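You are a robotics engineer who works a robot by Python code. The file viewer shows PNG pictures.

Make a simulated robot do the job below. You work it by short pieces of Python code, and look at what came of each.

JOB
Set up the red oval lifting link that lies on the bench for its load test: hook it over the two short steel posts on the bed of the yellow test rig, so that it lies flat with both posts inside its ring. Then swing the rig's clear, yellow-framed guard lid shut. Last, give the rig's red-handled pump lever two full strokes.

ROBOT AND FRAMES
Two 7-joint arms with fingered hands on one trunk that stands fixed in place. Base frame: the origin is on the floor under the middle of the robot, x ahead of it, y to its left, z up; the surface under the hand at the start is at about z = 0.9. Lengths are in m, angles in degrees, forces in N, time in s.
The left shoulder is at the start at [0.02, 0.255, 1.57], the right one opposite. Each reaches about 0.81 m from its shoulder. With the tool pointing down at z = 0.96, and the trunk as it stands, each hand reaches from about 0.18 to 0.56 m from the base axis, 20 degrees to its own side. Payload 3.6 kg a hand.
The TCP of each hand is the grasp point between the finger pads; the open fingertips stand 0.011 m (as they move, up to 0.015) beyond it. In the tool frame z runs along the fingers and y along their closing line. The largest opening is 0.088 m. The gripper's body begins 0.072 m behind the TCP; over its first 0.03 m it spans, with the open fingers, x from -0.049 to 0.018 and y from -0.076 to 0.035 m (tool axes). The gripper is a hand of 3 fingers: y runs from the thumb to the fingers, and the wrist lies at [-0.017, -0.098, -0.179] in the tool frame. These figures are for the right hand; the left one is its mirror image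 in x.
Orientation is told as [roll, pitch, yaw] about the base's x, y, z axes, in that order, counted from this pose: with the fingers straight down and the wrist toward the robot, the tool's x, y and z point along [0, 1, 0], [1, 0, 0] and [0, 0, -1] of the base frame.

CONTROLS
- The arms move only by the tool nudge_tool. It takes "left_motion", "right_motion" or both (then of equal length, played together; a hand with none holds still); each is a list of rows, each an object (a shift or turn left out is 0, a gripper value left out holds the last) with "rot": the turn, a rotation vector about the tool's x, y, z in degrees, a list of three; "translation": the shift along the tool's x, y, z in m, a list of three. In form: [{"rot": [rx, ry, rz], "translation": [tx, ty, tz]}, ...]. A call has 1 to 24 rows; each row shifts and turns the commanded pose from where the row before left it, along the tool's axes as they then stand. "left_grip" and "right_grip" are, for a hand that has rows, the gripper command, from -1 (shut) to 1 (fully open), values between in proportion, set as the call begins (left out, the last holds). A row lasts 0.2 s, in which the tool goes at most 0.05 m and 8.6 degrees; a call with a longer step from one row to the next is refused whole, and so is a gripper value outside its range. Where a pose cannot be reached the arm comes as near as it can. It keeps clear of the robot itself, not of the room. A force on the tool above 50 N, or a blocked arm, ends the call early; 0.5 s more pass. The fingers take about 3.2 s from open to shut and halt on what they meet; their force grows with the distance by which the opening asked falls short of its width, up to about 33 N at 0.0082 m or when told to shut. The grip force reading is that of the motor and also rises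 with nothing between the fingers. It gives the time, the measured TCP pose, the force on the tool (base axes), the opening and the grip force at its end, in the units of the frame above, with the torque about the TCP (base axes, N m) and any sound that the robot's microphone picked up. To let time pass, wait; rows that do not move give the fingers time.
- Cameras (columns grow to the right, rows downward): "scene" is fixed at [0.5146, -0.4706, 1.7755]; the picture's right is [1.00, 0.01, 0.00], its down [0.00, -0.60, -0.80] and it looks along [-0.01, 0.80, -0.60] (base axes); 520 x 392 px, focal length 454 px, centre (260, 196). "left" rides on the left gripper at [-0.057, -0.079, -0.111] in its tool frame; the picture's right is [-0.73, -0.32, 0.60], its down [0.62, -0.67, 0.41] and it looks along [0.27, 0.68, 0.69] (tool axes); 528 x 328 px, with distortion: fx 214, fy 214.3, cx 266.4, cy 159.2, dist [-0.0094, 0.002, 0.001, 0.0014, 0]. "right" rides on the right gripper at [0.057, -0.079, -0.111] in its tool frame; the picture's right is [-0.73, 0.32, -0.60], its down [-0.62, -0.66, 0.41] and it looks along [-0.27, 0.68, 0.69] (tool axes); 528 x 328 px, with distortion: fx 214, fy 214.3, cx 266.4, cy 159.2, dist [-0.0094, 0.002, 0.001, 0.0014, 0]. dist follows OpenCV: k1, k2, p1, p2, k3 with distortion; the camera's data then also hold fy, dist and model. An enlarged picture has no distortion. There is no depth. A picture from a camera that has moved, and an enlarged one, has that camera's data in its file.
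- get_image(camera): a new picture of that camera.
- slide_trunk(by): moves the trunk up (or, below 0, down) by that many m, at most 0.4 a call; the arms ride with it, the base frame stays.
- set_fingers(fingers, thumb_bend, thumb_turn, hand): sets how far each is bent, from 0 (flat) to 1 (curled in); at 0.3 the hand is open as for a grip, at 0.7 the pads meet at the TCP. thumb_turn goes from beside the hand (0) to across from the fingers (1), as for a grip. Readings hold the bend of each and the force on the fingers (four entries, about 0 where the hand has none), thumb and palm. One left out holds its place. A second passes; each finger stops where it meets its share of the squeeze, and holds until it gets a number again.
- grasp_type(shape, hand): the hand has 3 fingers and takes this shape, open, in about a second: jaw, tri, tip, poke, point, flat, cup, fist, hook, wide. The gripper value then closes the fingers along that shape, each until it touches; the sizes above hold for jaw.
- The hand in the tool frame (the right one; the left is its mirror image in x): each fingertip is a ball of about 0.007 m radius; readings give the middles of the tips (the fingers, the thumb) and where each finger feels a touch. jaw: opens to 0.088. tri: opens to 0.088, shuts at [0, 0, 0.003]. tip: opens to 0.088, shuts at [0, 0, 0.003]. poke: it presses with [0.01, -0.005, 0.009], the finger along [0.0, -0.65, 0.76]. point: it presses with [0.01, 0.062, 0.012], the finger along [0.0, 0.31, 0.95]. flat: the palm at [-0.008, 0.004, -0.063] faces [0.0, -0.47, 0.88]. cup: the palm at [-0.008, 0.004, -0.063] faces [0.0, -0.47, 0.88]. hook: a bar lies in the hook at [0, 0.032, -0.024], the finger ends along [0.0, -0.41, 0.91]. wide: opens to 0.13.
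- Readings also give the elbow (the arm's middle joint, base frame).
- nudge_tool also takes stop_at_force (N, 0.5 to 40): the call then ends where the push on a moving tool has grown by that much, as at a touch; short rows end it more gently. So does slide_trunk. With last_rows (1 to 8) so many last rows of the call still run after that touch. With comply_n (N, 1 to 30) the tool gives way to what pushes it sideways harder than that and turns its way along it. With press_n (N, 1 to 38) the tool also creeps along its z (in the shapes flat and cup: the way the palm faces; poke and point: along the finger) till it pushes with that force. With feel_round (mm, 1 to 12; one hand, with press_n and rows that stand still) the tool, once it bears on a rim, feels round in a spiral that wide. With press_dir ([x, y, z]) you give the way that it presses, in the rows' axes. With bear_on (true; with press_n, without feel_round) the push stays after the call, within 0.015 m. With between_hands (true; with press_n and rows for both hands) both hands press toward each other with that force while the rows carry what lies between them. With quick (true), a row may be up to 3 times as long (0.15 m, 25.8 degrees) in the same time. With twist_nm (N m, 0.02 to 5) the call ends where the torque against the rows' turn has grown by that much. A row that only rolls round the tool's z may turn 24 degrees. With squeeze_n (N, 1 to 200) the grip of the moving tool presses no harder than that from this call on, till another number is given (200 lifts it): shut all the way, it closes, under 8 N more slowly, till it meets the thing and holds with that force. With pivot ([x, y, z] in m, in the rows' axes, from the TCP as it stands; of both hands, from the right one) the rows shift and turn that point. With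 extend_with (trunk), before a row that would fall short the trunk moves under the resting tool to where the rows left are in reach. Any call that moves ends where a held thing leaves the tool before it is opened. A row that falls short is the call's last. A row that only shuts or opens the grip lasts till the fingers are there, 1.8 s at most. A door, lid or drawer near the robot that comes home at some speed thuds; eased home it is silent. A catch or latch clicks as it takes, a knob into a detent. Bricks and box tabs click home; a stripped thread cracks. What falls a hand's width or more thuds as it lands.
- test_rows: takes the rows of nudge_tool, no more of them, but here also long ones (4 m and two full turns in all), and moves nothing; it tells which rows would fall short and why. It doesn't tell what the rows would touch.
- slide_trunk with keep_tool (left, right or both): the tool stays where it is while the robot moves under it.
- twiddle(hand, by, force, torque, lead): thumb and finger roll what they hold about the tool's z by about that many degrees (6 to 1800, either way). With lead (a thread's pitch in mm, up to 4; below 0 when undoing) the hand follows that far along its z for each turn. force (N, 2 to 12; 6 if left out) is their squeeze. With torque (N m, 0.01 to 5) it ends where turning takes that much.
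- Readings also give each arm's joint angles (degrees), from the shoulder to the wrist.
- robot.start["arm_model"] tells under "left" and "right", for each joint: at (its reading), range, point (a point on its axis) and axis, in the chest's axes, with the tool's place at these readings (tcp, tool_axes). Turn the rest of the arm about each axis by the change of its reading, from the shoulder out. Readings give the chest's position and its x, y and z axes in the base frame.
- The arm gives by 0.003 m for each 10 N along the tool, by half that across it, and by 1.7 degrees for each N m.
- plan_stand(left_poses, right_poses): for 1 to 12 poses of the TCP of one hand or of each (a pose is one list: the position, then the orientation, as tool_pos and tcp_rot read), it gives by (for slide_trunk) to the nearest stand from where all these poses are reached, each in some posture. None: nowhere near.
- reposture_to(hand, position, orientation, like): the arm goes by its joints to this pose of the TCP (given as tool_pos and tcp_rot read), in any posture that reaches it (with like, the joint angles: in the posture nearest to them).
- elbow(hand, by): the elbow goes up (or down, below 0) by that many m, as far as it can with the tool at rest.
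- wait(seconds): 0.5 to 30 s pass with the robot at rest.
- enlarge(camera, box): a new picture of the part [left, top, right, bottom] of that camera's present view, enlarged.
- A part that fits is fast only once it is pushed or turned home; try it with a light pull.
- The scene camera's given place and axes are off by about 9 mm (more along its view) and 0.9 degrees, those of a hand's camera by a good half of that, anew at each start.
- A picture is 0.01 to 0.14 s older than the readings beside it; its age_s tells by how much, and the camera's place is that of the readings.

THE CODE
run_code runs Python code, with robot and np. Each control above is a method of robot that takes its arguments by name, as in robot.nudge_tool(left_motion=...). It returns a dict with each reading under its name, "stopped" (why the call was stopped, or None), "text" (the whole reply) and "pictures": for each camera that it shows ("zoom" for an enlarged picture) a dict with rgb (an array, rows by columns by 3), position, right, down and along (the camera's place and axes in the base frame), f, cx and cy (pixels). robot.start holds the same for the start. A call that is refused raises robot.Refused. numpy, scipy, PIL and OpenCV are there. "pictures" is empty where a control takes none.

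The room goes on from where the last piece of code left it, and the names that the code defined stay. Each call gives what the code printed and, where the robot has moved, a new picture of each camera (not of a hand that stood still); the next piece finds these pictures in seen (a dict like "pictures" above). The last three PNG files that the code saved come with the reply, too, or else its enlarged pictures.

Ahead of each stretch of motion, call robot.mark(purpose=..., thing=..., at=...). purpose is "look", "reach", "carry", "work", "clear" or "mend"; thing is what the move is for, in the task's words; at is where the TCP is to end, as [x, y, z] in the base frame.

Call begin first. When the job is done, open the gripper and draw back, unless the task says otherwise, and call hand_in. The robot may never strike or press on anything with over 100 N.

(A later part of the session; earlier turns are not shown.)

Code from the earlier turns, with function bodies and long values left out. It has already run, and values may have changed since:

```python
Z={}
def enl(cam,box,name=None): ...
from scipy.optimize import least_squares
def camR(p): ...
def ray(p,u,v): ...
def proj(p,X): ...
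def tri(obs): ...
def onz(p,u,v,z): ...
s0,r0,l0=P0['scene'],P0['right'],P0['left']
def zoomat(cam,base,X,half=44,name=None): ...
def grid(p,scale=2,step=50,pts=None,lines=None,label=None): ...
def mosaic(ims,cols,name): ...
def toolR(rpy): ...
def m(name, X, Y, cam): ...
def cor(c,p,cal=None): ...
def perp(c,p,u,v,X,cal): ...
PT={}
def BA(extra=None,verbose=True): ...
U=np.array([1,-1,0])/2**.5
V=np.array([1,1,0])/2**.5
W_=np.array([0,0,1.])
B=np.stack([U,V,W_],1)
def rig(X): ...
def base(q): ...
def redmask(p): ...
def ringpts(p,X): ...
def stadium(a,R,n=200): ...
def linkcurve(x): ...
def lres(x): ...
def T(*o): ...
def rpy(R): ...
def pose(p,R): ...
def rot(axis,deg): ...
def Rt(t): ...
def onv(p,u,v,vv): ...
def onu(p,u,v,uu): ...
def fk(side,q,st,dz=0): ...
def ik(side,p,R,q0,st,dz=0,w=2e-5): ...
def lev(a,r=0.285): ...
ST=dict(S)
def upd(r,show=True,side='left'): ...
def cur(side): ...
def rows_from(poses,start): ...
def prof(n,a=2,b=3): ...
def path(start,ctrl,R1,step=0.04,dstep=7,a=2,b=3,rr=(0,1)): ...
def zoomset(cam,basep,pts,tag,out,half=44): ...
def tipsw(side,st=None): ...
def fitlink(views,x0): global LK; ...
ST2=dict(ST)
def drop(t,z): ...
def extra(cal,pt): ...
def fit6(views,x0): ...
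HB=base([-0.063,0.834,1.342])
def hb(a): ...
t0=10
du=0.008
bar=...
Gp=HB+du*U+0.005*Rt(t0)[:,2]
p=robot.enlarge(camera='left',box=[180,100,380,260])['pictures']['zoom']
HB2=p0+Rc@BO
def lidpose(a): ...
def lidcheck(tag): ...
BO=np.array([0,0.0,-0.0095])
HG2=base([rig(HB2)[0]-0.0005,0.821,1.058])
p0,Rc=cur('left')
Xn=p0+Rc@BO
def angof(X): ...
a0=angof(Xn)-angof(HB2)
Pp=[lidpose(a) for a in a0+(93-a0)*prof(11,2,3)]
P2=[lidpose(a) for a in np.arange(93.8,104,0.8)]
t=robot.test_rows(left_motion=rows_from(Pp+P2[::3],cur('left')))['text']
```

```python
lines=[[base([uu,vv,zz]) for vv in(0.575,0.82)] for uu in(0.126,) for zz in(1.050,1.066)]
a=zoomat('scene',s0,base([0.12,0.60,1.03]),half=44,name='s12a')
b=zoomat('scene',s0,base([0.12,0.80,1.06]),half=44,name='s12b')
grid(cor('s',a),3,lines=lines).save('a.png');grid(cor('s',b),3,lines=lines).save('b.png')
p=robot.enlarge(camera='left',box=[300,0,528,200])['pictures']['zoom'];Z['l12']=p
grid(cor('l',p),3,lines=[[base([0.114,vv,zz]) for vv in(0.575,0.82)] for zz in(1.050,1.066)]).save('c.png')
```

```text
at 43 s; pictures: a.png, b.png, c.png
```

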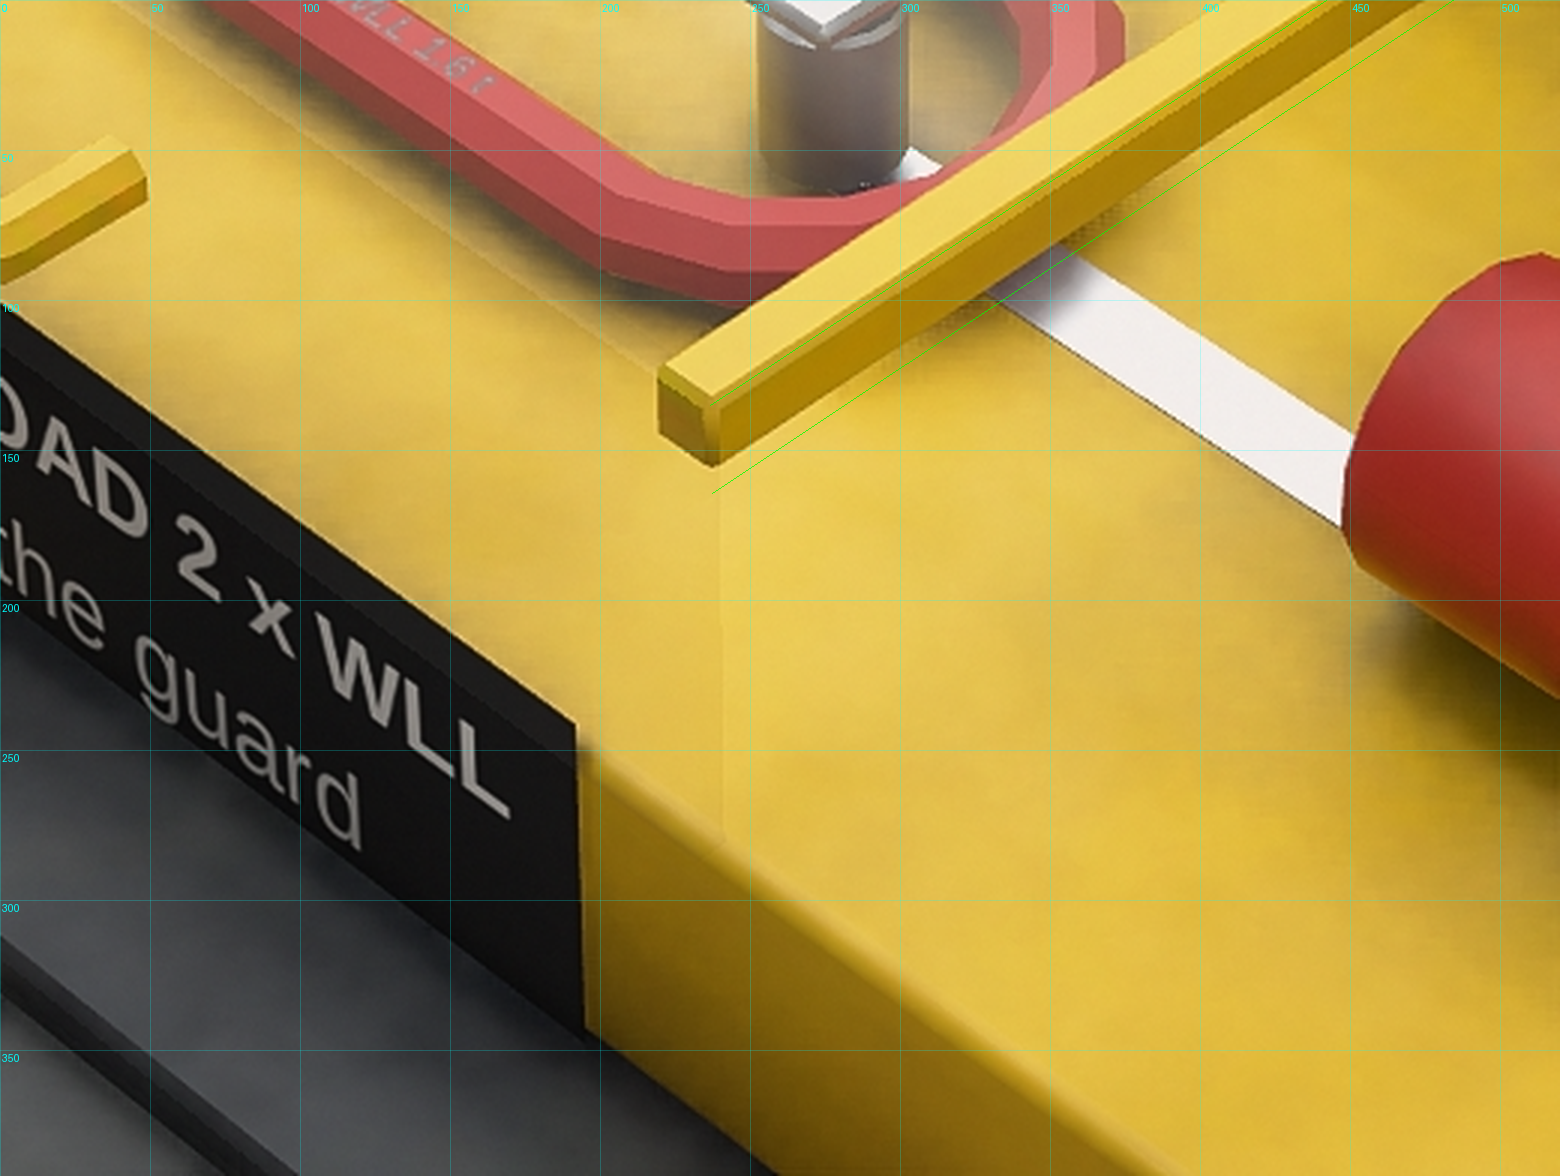

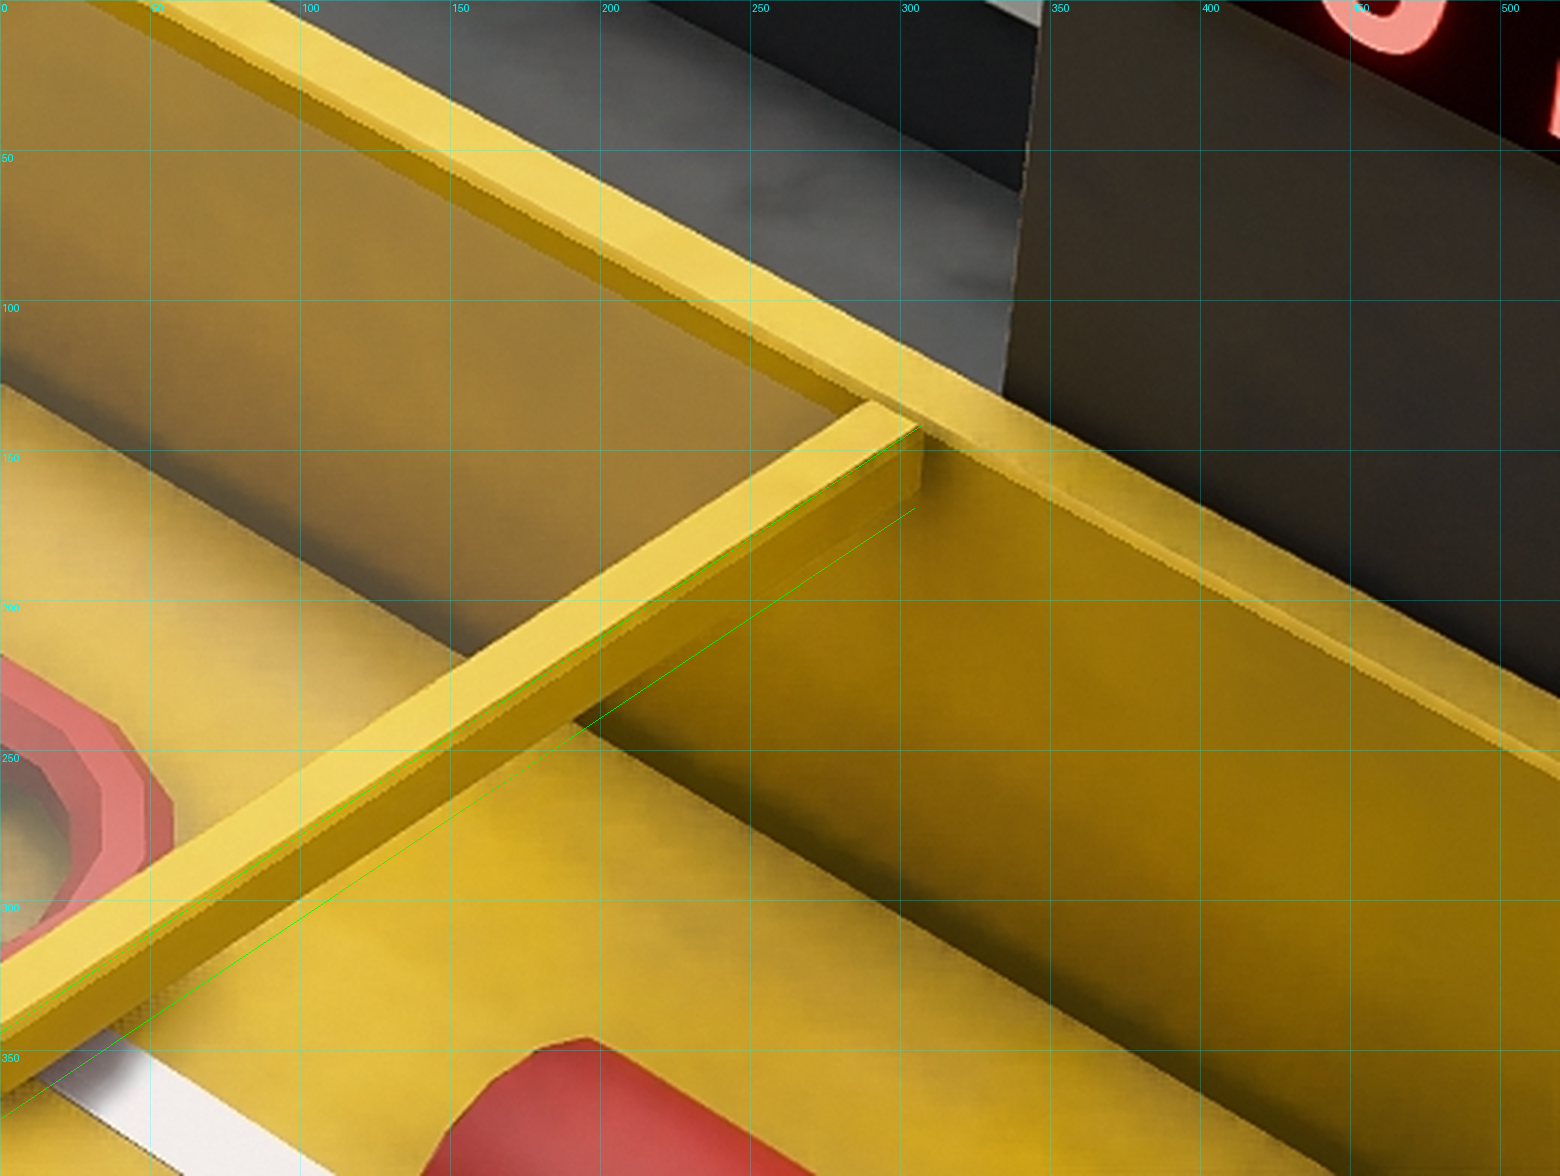

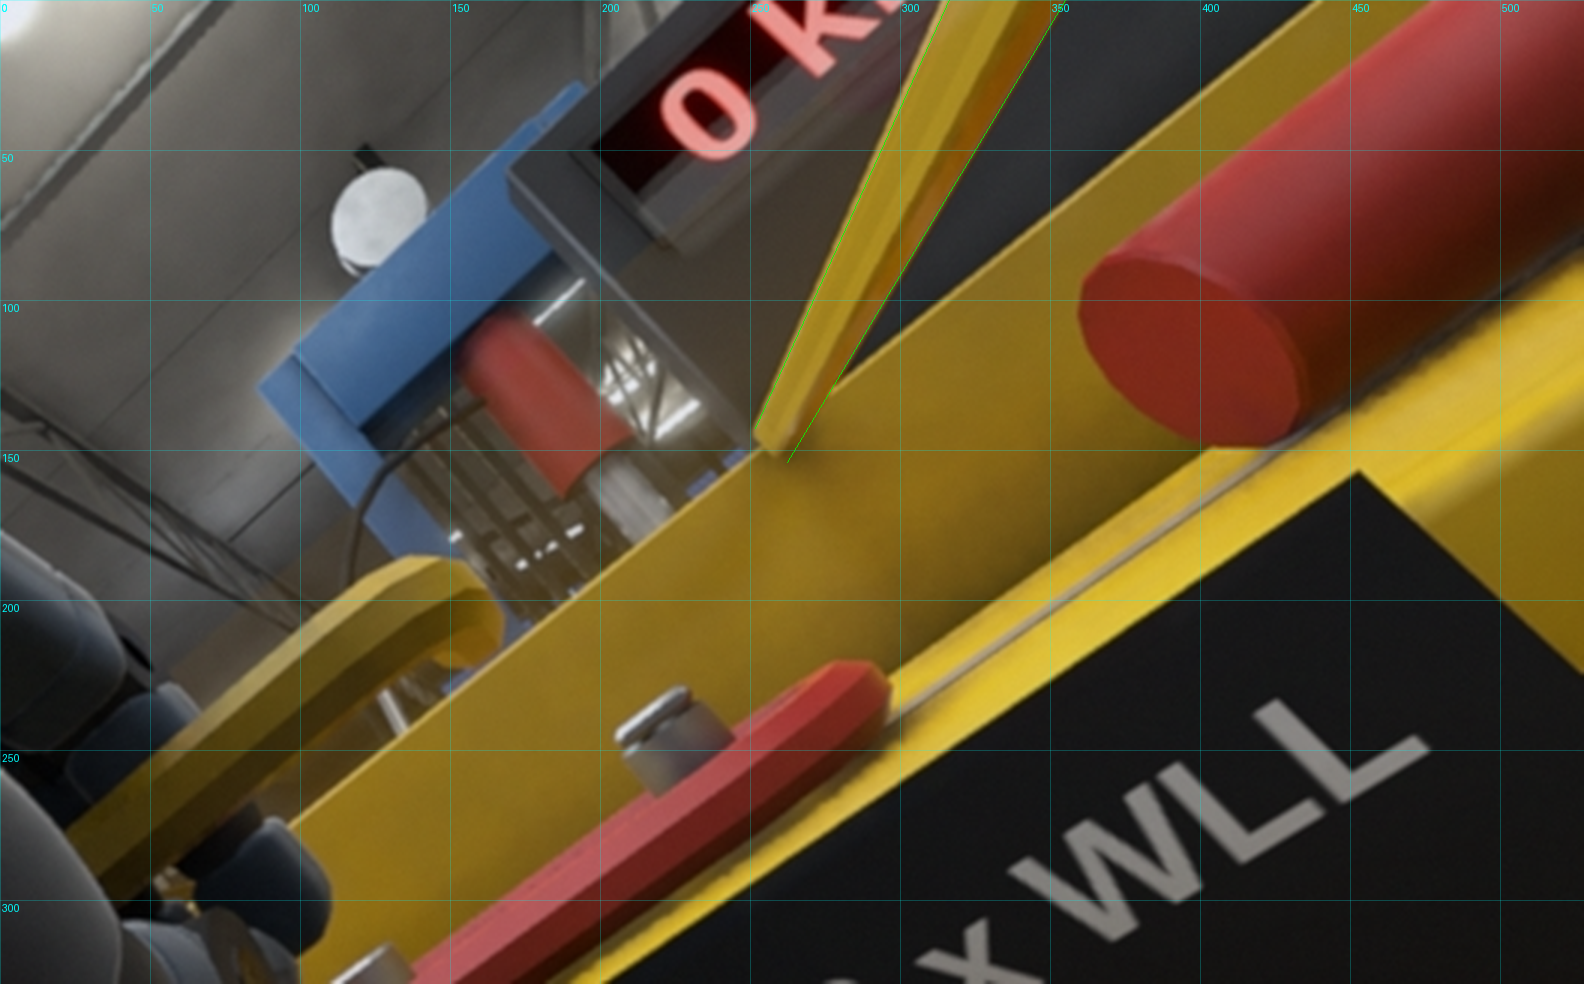

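```python
root=T(m('s_piston',1266,153,'s'),m('l_piston',1130,194,'l'),m('r_piston',1201,160,'r'),m('l1_piston',318,668,'l'));print(root)
gs=T(m('s_piston',947,143,'s'),('l',Z['lC'],279,48),('r',Z['rC'],331,160));print(gs)
tip=rig(PT['tip']);d=tip-root[0];print(tip,np.degrees(np.arctan2(d[2],-d[1])))
# hub: left face ellipse in l1_piston
for uu in(0.442,0.445): print([rig(onu(cor('l',Z['l1_piston']),x/1.5,(y-492)/1.5,uu)) for x,y in((208,760),(222,722),(270,705),(310,708),(334,750),(325,785),(250,810),(218,795))])
E=np.array([rig(onu(cor('l',Z['l1_piston']),x/1.5,(y-492)/1.5,0.4435))[1:] for x,y in((208,760),(222,722),(270,705),(310,708),(334,750),(325,785),(250,810),(218,795))])
s=least_squares(lambda x:np.linalg.norm(E-x[:2],axis=1)-x[2],[0.74,1.08,0.02]);print(s.x)
o,d1=ray(cor('s',Z['s_tip']),270,139);o,d2=ray(cor('s',Z['s_tip']),272,247);print('dia',np.linalg.norm(d1-d2)*np.linalg.norm(PT['tip']-o))
PIV=np.array([0.4603,0.746,1.079]);A0=np.degrees(np.arctan2(tip[2]-PIV[2],PIV[1]-tip[1]));print(A0,np.linalg.norm(tip-PIV))
HO=np.array([0,0.001,-0.038])
def levpose(a,t=42,yaw=6,r=0.305,ho=None):
    R=rot(U,-a)@rot(W_,yaw)@rot(V,-t)@toolR([0,0,-45]);return lev(a,r)-R@(HO if ho is None else ho),R
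print((B.T@levpose(0)[1]).T)
p0,Rc=cur('left')
Pw=[(p0+Rc@np.array([0,y,z]),Rc) for y,z in((0,-0.002),(0,-0.004),(0.001,-0.006),(0.002,-0.009),(0.003,-0.015),(0.004,-0.026),(0.005,-0.042))]
g,Rg=levpose(A0);pre=g-0.085*Rg[:,2]
Pp=path(Pw[-1],[Pw[-1][0]+base([0.01,-0.05,0.07]),pre+base([-0.15,0,0.03]),pre],Rg,step=0.046,dstep=8.3,a=1,b=3)
print(len(Pw),len(Pp))
for p_,_ in Pp: print(rig(p_))
print(robot.test_rows(left_motion=rows_from(Pw[3:]+Pp,cur('left')))['text'])
q=np.array(ST['left_joint angles'])
for p_,R_ in Pp: q,e=ik('left',p_,R_,q,ST)
print(q.round(),e)
for a in(A0,20,0,-10,-15):
    q,e=ik('left',*levpose(a),q,ST2,-0.04);print(a,q.round(),round(e,4),fk('left',q,ST2,-0.04)[2][[3,5]].ravel())
print(ik('right',*cur('right'),np.array(ST2['right_joint angles']),ST2,-0.04))
print(robot.plan_stand(left_poses=[pose(*levpose(a)) for a in(A0,15,0,-8)])['text'])
```

```text
(array([0.4616, 0.7276, 1.0917]), array([0.0017, 0.0013, 0.0015, 0.0009]))
(array([0.4614, 0.5583, 1.2192]), array([0.0009, 0.0004, 0.0012]))
[0.4598 0.4694 1.2856] 36.91183472175901
[array([0.442 , 0.7598, 1.089 ]), array([0.442 , 0.7508, 1.0987]), array([0.442 , 0.7358, 1.0978]), array([0.442 , 0.7256, 1.0921]), array([0.442 , 0.7242, 1.0766]), array([0.442 , 0.7308, 1.0667]), array([0.442 , 0.7549, 1.0679]), array([0.442 , 0.7619, 1.0767])]
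[array([0.445 , 0.7614, 1.0871]), array([0.445 , 0.7523, 1.0969]), array([0.445 , 0.7372, 1.0959]), array([0.445 , 0.727 , 1.0902]), array([0.445 , 0.7256, 1.0746]), array([0.445 , 0.7322, 1.0647]), array([0.445 , 0.7565, 1.0658]), array([0.445 , 0.7635, 1.0747])]
[0.7433 1.0804 0.019 ]
dia 0.027935852195735786
36.762498328841225 0.345214278551067
[[-0.1045  0.9945  0.    ]
 [ 0.7391  0.0777  0.6691]
 [ 0.6655  0.0699 -0.7431]]
7 15
[-0.0487  0.5082  1.0561]
[-0.027   0.4935  1.0927]
[0.0031 0.4875 1.1258]
[0.037  0.4866 1.1557]
[0.0728 0.489  1.1833]
[0.1097 0.4935 1.2091]
[0.1476 0.4991 1.2332]
[0.1872 0.5043 1.2544]
[0.2285 0.509  1.2722]
[0.2715 0.5129 1.2858]
[0.3158 0.5161 1.2945]
[0.3608 0.5182 1.2976]
[0.3947 0.5192 1.296 ]
[0.4172 0.5194 1.293 ]
[0.4283 0.5195 1.291 ]
every row is in reach
left fingertips at the last pose, as now bent (base frame): [[0.672, 0.055, 1.295], [0.681, 0.068, 1.283], [0.669, 0.064, 1.286]]
[  84.   21. -112.   54.   43.   18.   90.] 6.56436795048427e-06
36.762498328841225 [ 101.   14. -120.   56.   46.   12.  103.] 0.0 [0.3348 0.3054 1.3659 0.5768 0.1643 1.2931]
20 [ 81.  17. -94.  65.  19.  -5.  87.] 0.0 [0.3294 0.3185 1.2741 0.5399 0.1273 1.22  ]
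0 [ 60.  11. -75.  58. -10.  -6.  70.] 0.0 [0.2996 0.2861 1.1767 0.5175 0.1049 1.1177]
-10 [ 51.   4. -58.  46. -22.   2.  55.] 0.0 [0.2765 0.2479 1.1385 0.516  0.1035 1.064 ]
-15 [ 48.  -2. -47.  36. -26.  10.  41.] 0.0 [0.2696 0.2198 1.1325 0.5178 0.1052 1.0372]
(array([ 129.1354,   -5.3677,  -82.6378,   43.7307,  -94.6114,   95.7962, -131.2387]), np.float64(8.871009939339579e-06))
by: -0.3
at 43 s; pictures: scene
```

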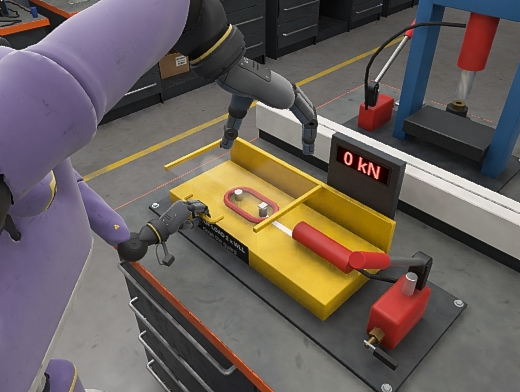

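```python
PIV=np.array([0.4603,0.7437,1.0805]);A0=36.8
g,Rg=levpose(A0,t=38);pre=g-0.08*Rg[:,2]
Pp=path(Pw[-1],[Pw[-1][0]+base([0.01,-0.05,0.07]),pre+base([-0.15,0,0.03]),pre],Rg,step=0.046,dstep=8.3,a=1,b=3)
robot.mark(purpose='clear',thing='guard lid',at=Pw[-1][0].tolist())
r=upd(robot.nudge_tool(left_motion=rows_from(Pw,cur('left')),left_grip=-0.38),show=False)
print(r['stopped'],rig(ST['left_tool_pos']),ST['left_contact_force'],ST['left_finger forces'],[l for l in r['text'].split('\n') if 'sound' in l or 'heard' in l])
if not r['stopped'] and max(ST['left_finger forces'])<0.5:
    robot.mark(purpose='reach',thing='red-handled pump lever',at=g.tolist())
    r=upd(robot.nudge_tool(left_motion=rows_from(Pp,Pw[-1]),left_grip=0.05))
    print(rig(ST['left_tool_pos']))
    axis=[lev(A0,x) for x in np.linspace(0,0.345,15)]
    p=robot.get_image(camera='left')['pictures']['left'];Z['l13']=p
    grid(cor('l',p),3,pts=list(tipsw('left'))+[PT['tip'],PT['piston']],lines=[axis]).save('a.png')
```

```text
None [-0.0537  0.5192  1.0366] [-0.5, -0.6, -0.4] [0.0, 0.1, 0.1, 0.1, 0.0, 0.0] []
t: 49.9
left_tool_pos: [0.6743, 0.0576, 1.2887]
left_tcp_rot: [-41.6, -26.4, -15.8]
left_contact_force: [-0.1, -0.3, 0.7]
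left_wrist_torque: [0.01, -0.03, 0.02]
left_width: 0.0667
left_finger_force: 0.0
left_shape: wide
left_bend: [0.39, 0.4, 0.99]
left_finger forces: [0.0, 0.0, 0.0, 0.0, 0.0, 0.0]
left_fingertips: [[-0.0101, 0.0406, 0.0026], [0.0098, 0.0407, 0.0026], [0.0012, -0.0426, 0.0018]]
left_joint angles: [63.3, 17.9, -58.8, 51.2, 111.5, -27.3, -20.1]
left_elbow: [0.3027, 0.3301, 1.3745]
left joints allow a turn about the tool's z of: [20.0, 0.0]
trunk travel left (down, up): [-0.641, 0.116]
chest position: [0.0047, 0.0005, 1.4994]
chest axes: [[1.0, -0.0001, -0.0061], [0.0001, 1.0, -0.0005], [0.0061, 0.0005, 1.0]]
[0.4361 0.5175 1.2887]
at 50 s; pictures: scene, left, a.png
```

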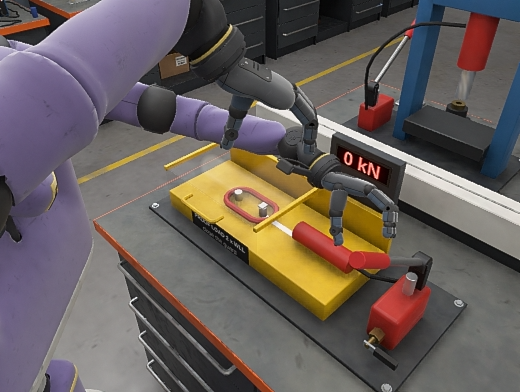

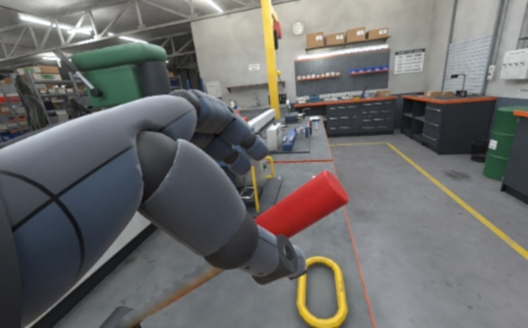

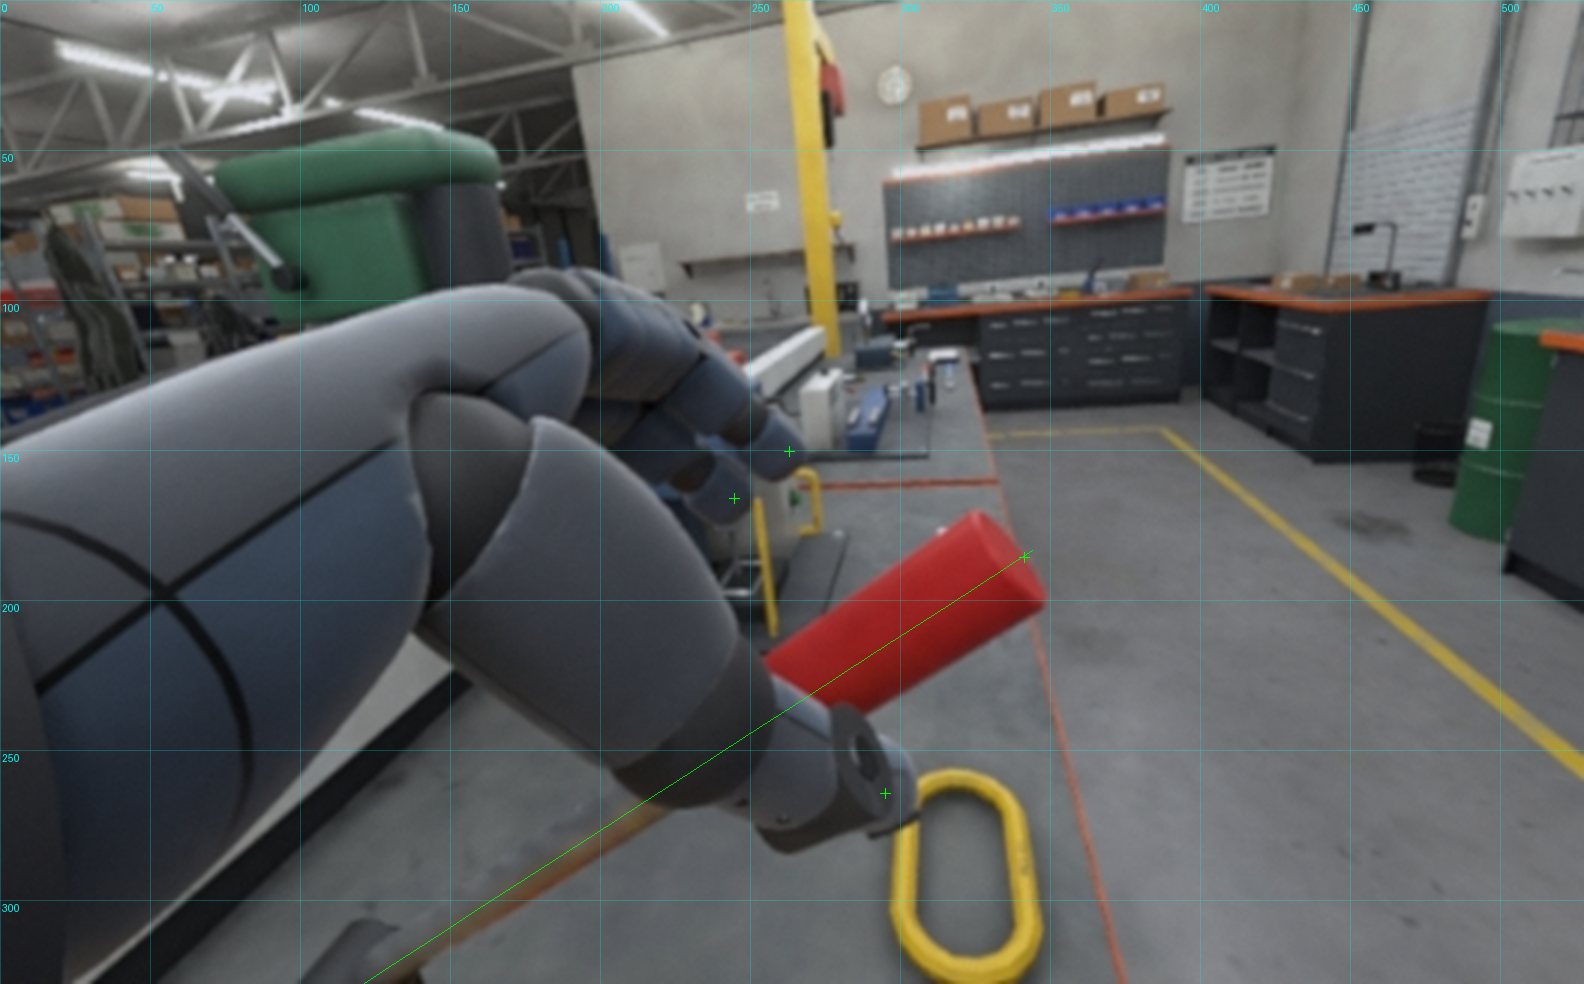

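```python
r=upd(robot.slide_trunk(by=-0.18,keep_tool='both'),side='both')
for t,yaw in((38,6),(30,6),(45,6),(38,12),(30,12)):
    Ps=[levpose(a,t,yaw) for a in(A0,30,25,20,15,10,5,0,-5,-10,-15,0,20,A0+3)]
    print(t,yaw,robot.test_rows(left_motion=rows_from(Ps,cur('left')))['text'].split('\n')[0])
```

```text
t: 53.0
left_tool_pos: [0.6739, 0.0557, 1.2901]
left_tcp_rot: [-41.6, -26.4, -15.8]
left_contact_force: [0.0, 0.5, 0.1]
left_wrist_torque: [-0.01, 0.01, 0.0]
left_width: 0.0667
left_finger_force: 0.0
left_shape: wide
left_bend: [0.39, 0.4, 0.99]
left_finger forces: [0.0, 0.0, 0.0, 0.0, 0.0, 0.1]
left_fingertips: [[-0.0101, 0.0406, 0.0026], [0.0098, 0.0407, 0.0026], [0.0012, -0.0426, 0.0018]]
left_joint angles: [85.4, 25.8, -68.9, 65.0, 100.1, -31.7, 14.2]
left_elbow: [0.3284, 0.3667, 1.2996]
right_tool_pos: [0.5194, 0.0138, 1.49]
right_tcp_rot: [-0.1, 0.1, 0.2]
right_contact_force: [-0.1, 0.1, -0.8]
right_wrist_torque: [0.05, -0.02, 0.0]
right_width: 0.0878
right_finger_force: 0.0
right_shape: jaw
right_bend: [0.3, 0.3, 0.97]
right_finger forces: [0.0, 0.0, 0.1, 0.1, 0.0, 0.0]
right_fingertips: [[0.0097, 0.0511, 0.0028], [-0.01, 0.0513, 0.0025], [0.0005, -0.0512, 0.001]]
right_joint angles: [131.2, -4.1, -82.2, 45.6, -94.0, 96.9, -130.5]
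right_elbow: [0.2736, -0.2049, 1.52]
trunk travel left (down, up): [-0.461, 0.296]
chest position: [0.0177, 0.0002, 1.3209]
chest axes: [[0.9993, 0.0, -0.0385], [0.0, 1.0, -0.0007], [0.0385, 0.0007, 0.9993]]
38 6 every row is in reach
30 6 every row is in reach
45 6 every row is in reach
38 12 every row is in reach
30 12 every row is in reach
at 53 s; pictures: scene
```

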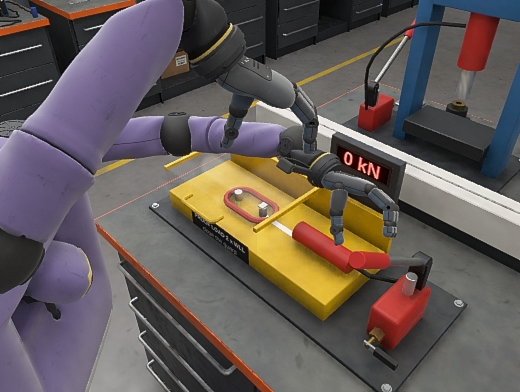

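```python
HO=np.array([0,0.001,-0.042])
def LP(a): return levpose(a,38,6,r=0.305)
g,Rg=LP(A0)
robot.mark(purpose='reach',thing='red-handled pump lever',at=g.tolist())
Pp=path(cur('left'),[g],Rg,step=0.025,a=1,b=3)
r=upd(robot.nudge_tool(left_motion=rows_from(Pp,cur('left'))),show=False)
print(r['stopped'],rig(ST['left_tool_pos']),ST['left_contact_force'],ST['left_finger forces'])
r=upd(robot.nudge_tool(left_motion=[{}],left_grip=-0.92,squeeze_n=25))
def levcheck(tag,a=None):
    p0,Rc=cur('left');X=p0+Rc@HO;w=rig(X)-PIV;aa=np.degrees(np.arctan2(w[2],-w[1]))
    n=base([0,np.sin(np.radians(aa)),np.cos(np.radians(aa))]);ax=np.cross(U,n)
    F=np.array(ST['left_contact_force']);print('angle',aa,'F(u,radial,n)',F@U,F@ax,F@n)
    rp=robot.get_image(camera='right')['pictures']['right']
    fan=[[lev(x,0.02),lev(x,0.345)] for x in(A0,30,20,10,0,-10)]
    p=robot.enlarge(camera='scene',box=[290,140,470,380])['pictures']['zoom'];Z['s'+tag]=p
    i1=grid(cor('s',p),3,step=0,lines=fan);i1.save('a.png')
    p=robot.enlarge(camera='right',box=[60,80,300,240])['pictures']['zoom'];Z['r'+tag]=p
    grid(cor('r',p),2,step=0,lines=fan).save('b.png')
    return aa
levcheck('14')
```

```text
None [0.4825 0.4827 1.2325] [0.0, -0.3, -0.1] [0.0, 0.0, 0.1, 0.1, 0.0, 0.0]
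t: 56.5
left_tool_pos: [0.6824, 0.0, 1.2327]
left_tcp_rot: [-41.6, -26.4, -16.2]
left_contact_force: [-0.1, -0.4, 1.0]
left_mean force: [0.05, 0.19, 0.12]
left_wrist_torque: [0.02, -0.01, 0.02]
left_width: 0.0059
left_finger_force: 0.0
left_shape: wide
left_bend: [0.7, 0.66, 1.0]
left_finger forces: [0.0, 0.1, 0.0, 0.1, 0.0, 0.0]
left_fingertips: [[-0.0096, 0.0084, 0.0031], [0.0097, 0.0084, 0.0026], [0.0, -0.008, 0.001]]
left_joint angles: [80.4, 16.7, -69.4, 57.9, 97.5, -26.5, 11.0]
left_elbow: [0.3363, 0.3169, 1.2701]
left joints allow a turn about the tool's z of: [0.0, 0.0]
trunk travel left (down, up): [-0.461, 0.296]
chest position: [0.0178, -0.0002, 1.3208]
chest axes: [[0.9993, 0.0, -0.0386], [0.0, 1.0, -0.0005], [0.0386, 0.0005, 0.9993]]
angle 36.643458516165126 F(u,radial,n) 0.21213203435596426 0.8805125059941528 0.591352455636989
at 57 s; pictures: scene, left, a.png, b.png
```

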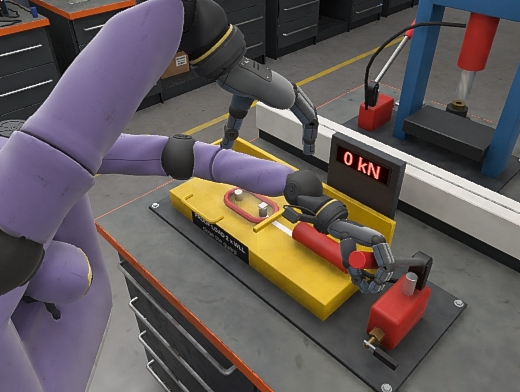

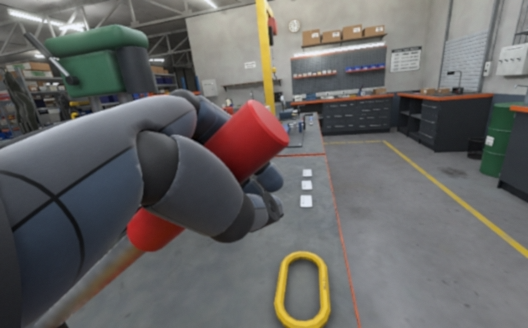

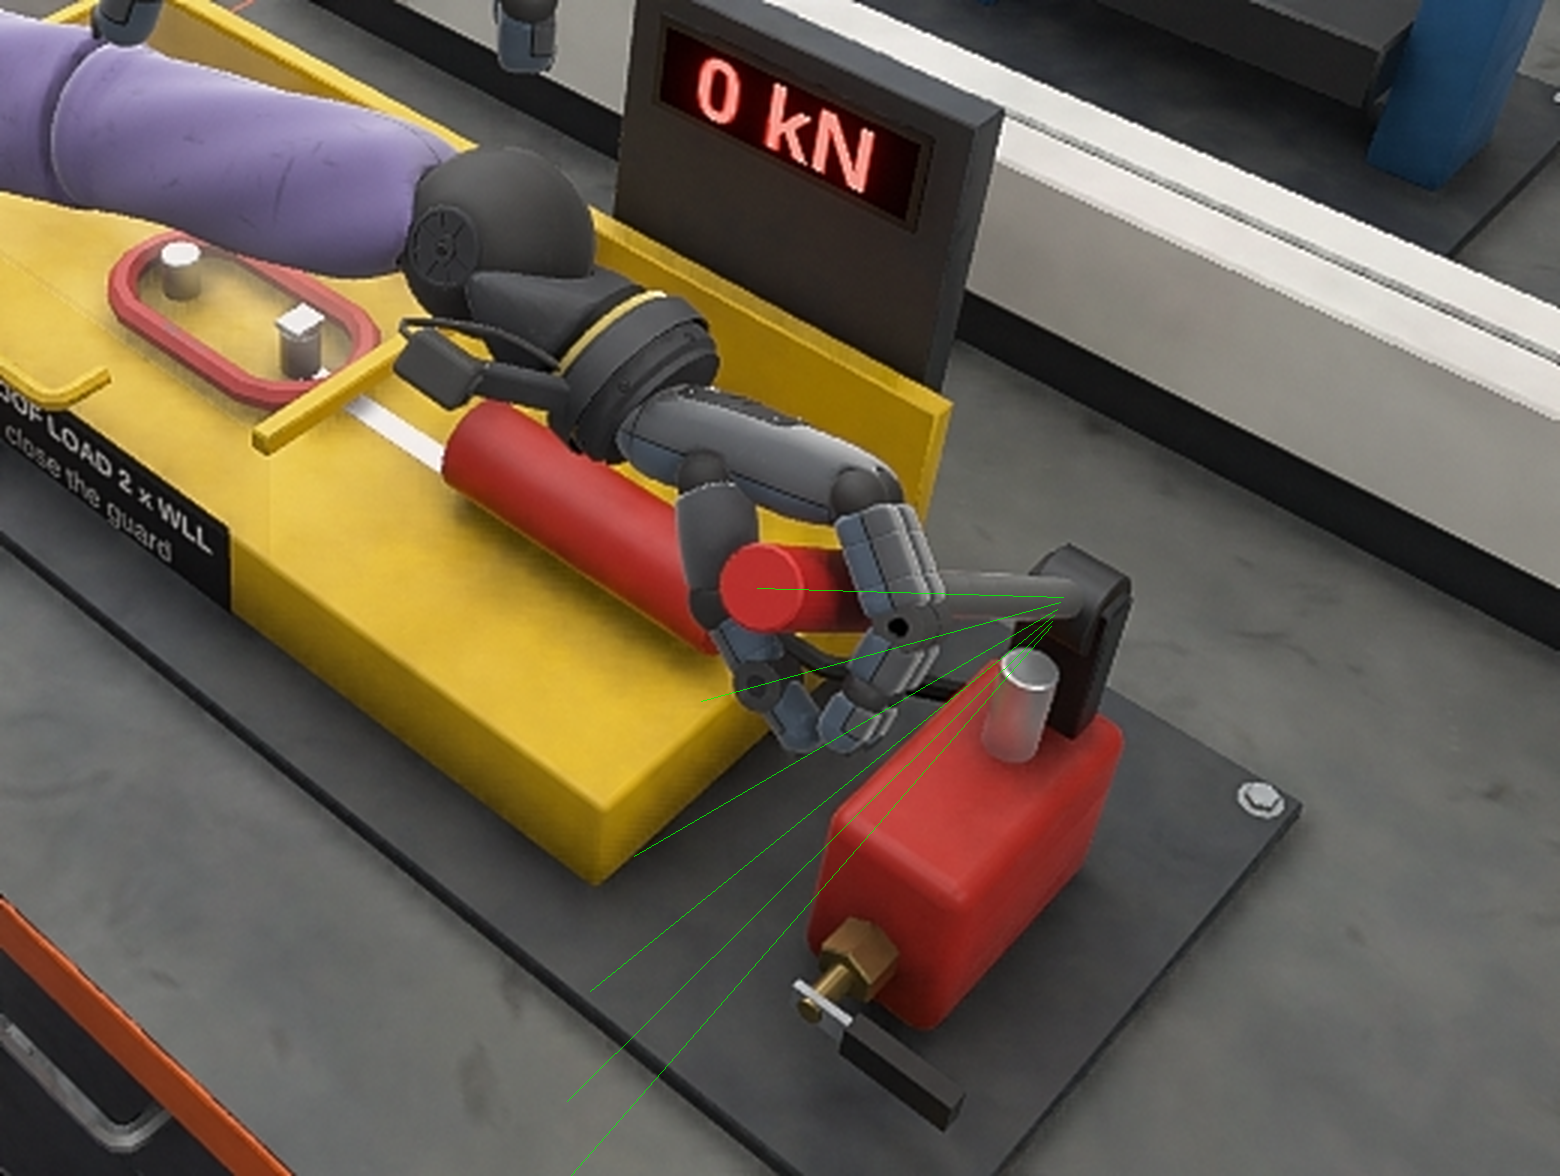

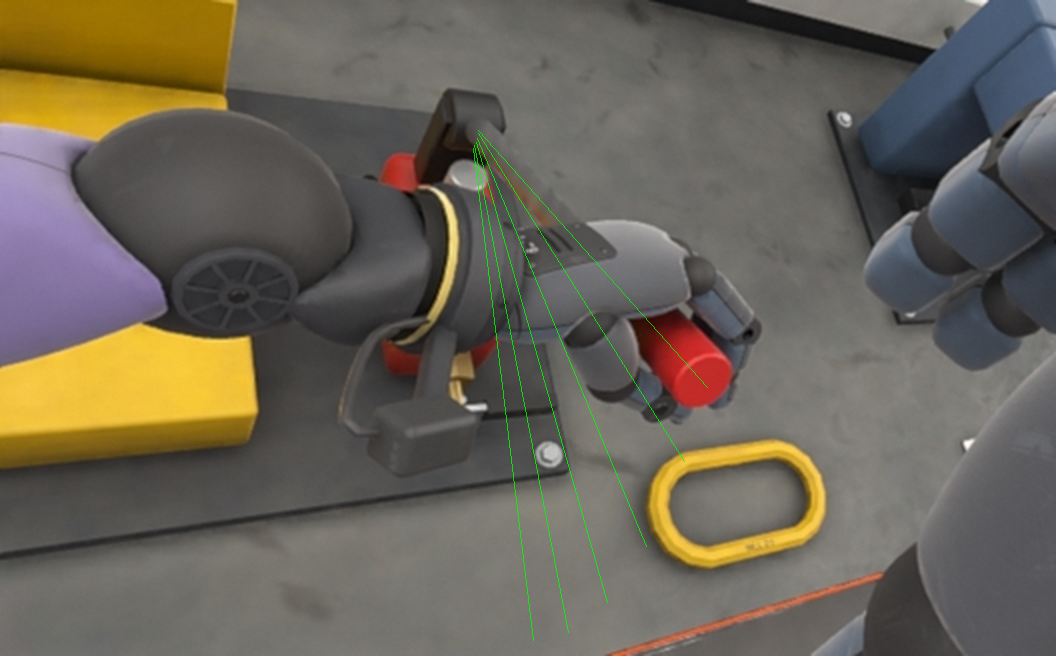

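```python
robot.mark(purpose='work',thing='red-handled pump lever',at=LP(0)[0].tolist())
Pp=[LP(a) for a in np.linspace(A0,21,11)[1:]]
r=upd(robot.nudge_tool(left_motion=rows_from(Pp,(g,Rg)),stop_at_force=22))
levcheck('15')
```

```text
t: 60.2
left_tool_pos: [0.6604, -0.0242, 1.1575]
left_tcp_rot: [-25.3, -32.9, -24.6]
left_contact_force: [1.6, 0.0, 3.0]
left_wrist_torque: [0.09, 0.11, -0.06]
left_width: 0.0055
left_finger_force: 0.1
left_shape: wide
left_bend: [0.68, 0.67, 1.0]
left_finger forces: [0.6, 2.2, 0.0, 0.0, 0.0, 1.3]
left_fingertips: [[-0.0098, 0.011, 0.0026], [0.0098, 0.0098, 0.0026], [-0.0001, -0.0108, 0.0028]]
left_touch: [[-0.009, 0.0205, -0.0514], [0.0105, 0.0214, -0.0495], -]
left_joint angles: [77.6, 18.1, -80.5, 67.5, 64.7, -15.6, 32.9]
left_elbow: [0.3321, 0.3236, 1.2495]
left joints allow a turn about the tool's z of: [0.0, -120.0]
trunk travel left (down, up): [-0.461, 0.296]
chest position: [0.0192, -0.0009, 1.3199]
chest axes: [[0.9992, 0.0, -0.0393], [0.0, 1.0, -0.0004], [0.0393, 0.0004, 0.9992]]
angle 21.07755399509417 F(u,radial,n) 1.131370849898476 0.023217957997225536 3.2061598410600864
at 60 s; pictures: scene, left, a.png, b.png
```

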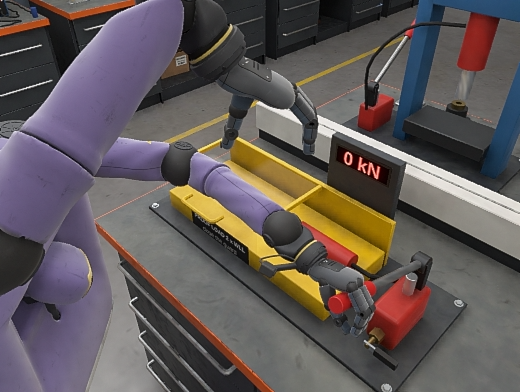

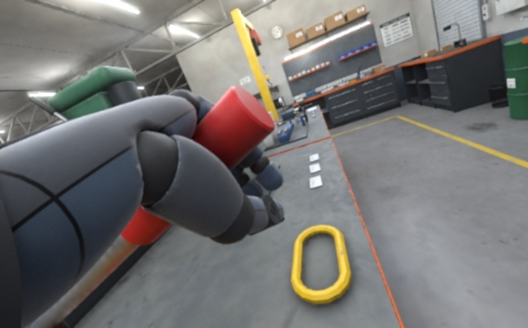

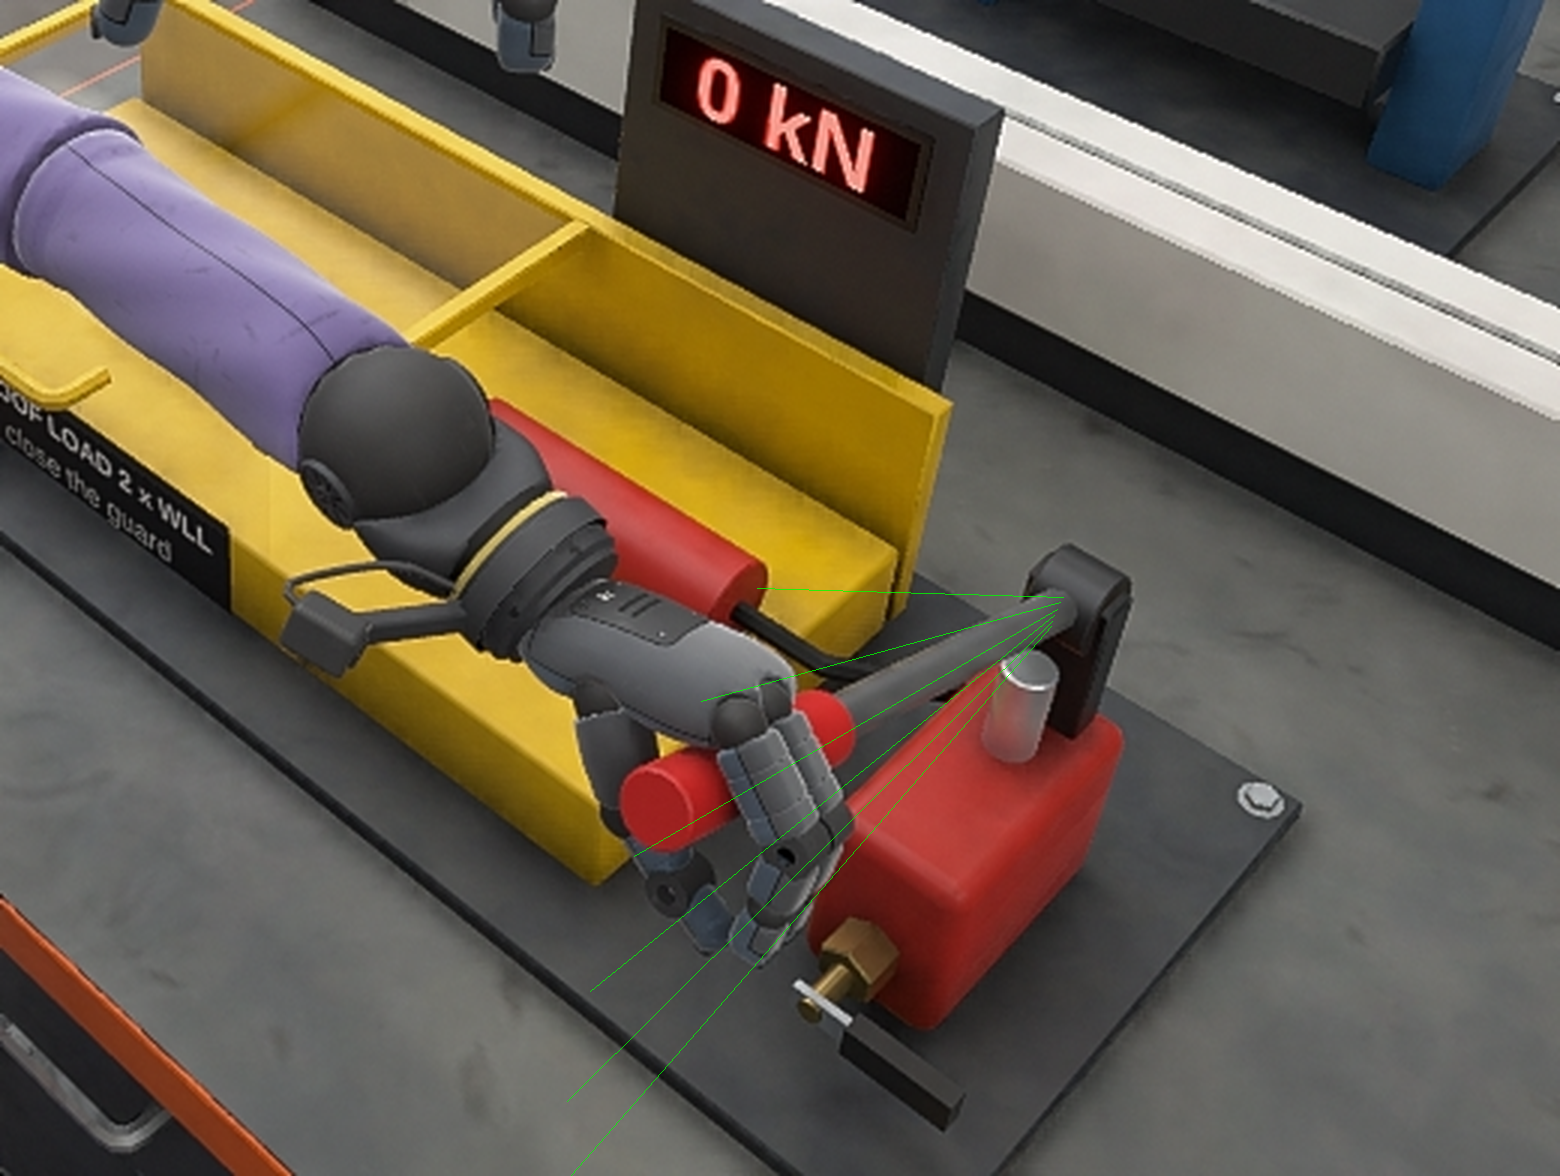

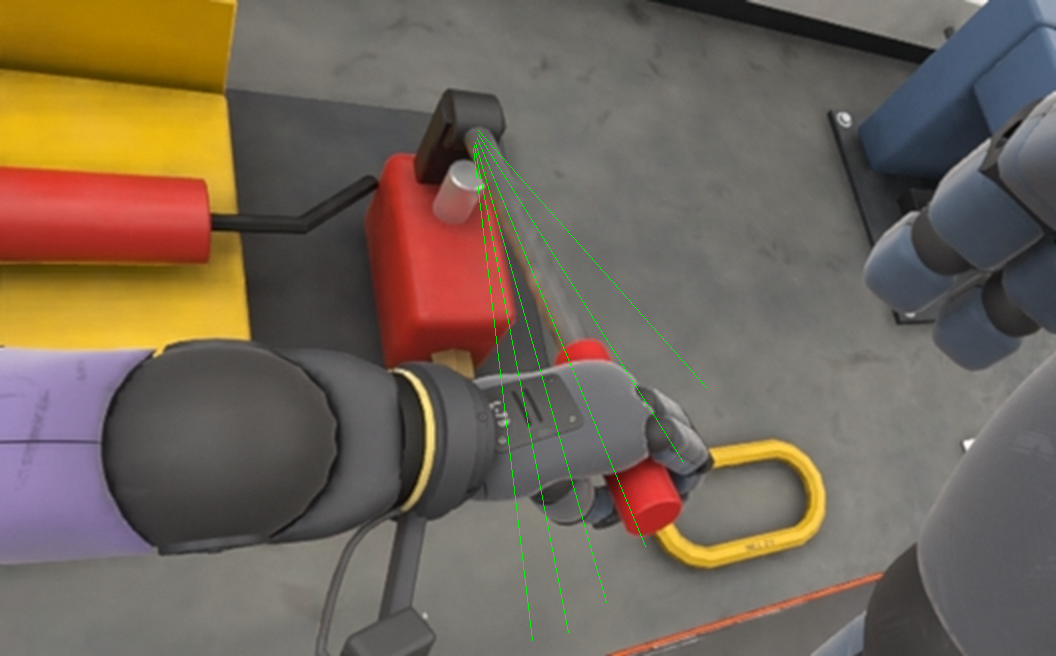

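```python
Pp=[LP(a) for a in np.linspace(21,-15,25)[1:]]
r=upd(robot.nudge_tool(left_motion=rows_from(Pp,LP(21)),stop_at_force=16))
aB=levcheck('16')
```

```text
t: 67.0
left_tool_pos: [0.6583, -0.0269, 1.0245]
left_tcp_rot: [8.6, -38.5, -44.8]
left_contact_force: [2.1, 2.8, 5.1]
left_wrist_torque: [-0.11, 0.21, -0.1]
left_width: 0.005
left_finger_force: 0.0
left_shape: wide
left_bend: [0.68, 0.67, 1.0]
left_finger forces: [0.8, 1.2, 0.0, 0.0, 0.0, 3.9]
left_fingertips: [[-0.01, 0.0102, 0.0035], [0.0094, 0.0102, 0.0036], [-0.0001, -0.0108, 0.0028]]
left_touch: [[-0.0088, 0.0202, -0.0518], [0.0101, 0.0211, -0.0502], -]
left_joint angles: [56.3, 9.6, -66.0, 59.9, 17.6, -11.4, 28.0]
left_elbow: [0.2923, 0.2797, 1.146]
left joints allow a turn about the tool's z of: [60.0, -30.0]
trunk travel left (down, up): [-0.462, 0.295]
chest position: [0.0185, 0.0002, 1.3201]
chest axes: [[0.9992, -0.0001, -0.0387], [0.0, 1.0, -0.0008], [0.0387, 0.0008, 0.9992]]
heard: thud
stopped in row 20 (left hand): the force on the tool changed by as much as was asked; the commanded pose now lies on the row's line, as far along as the tool got
angle -4.309319393084707 F(u,radial,n) -0.494974746830583 -3.838246614374353 4.825231903985943
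at 67 s; pictures: scene, left, a.png, b.png
```

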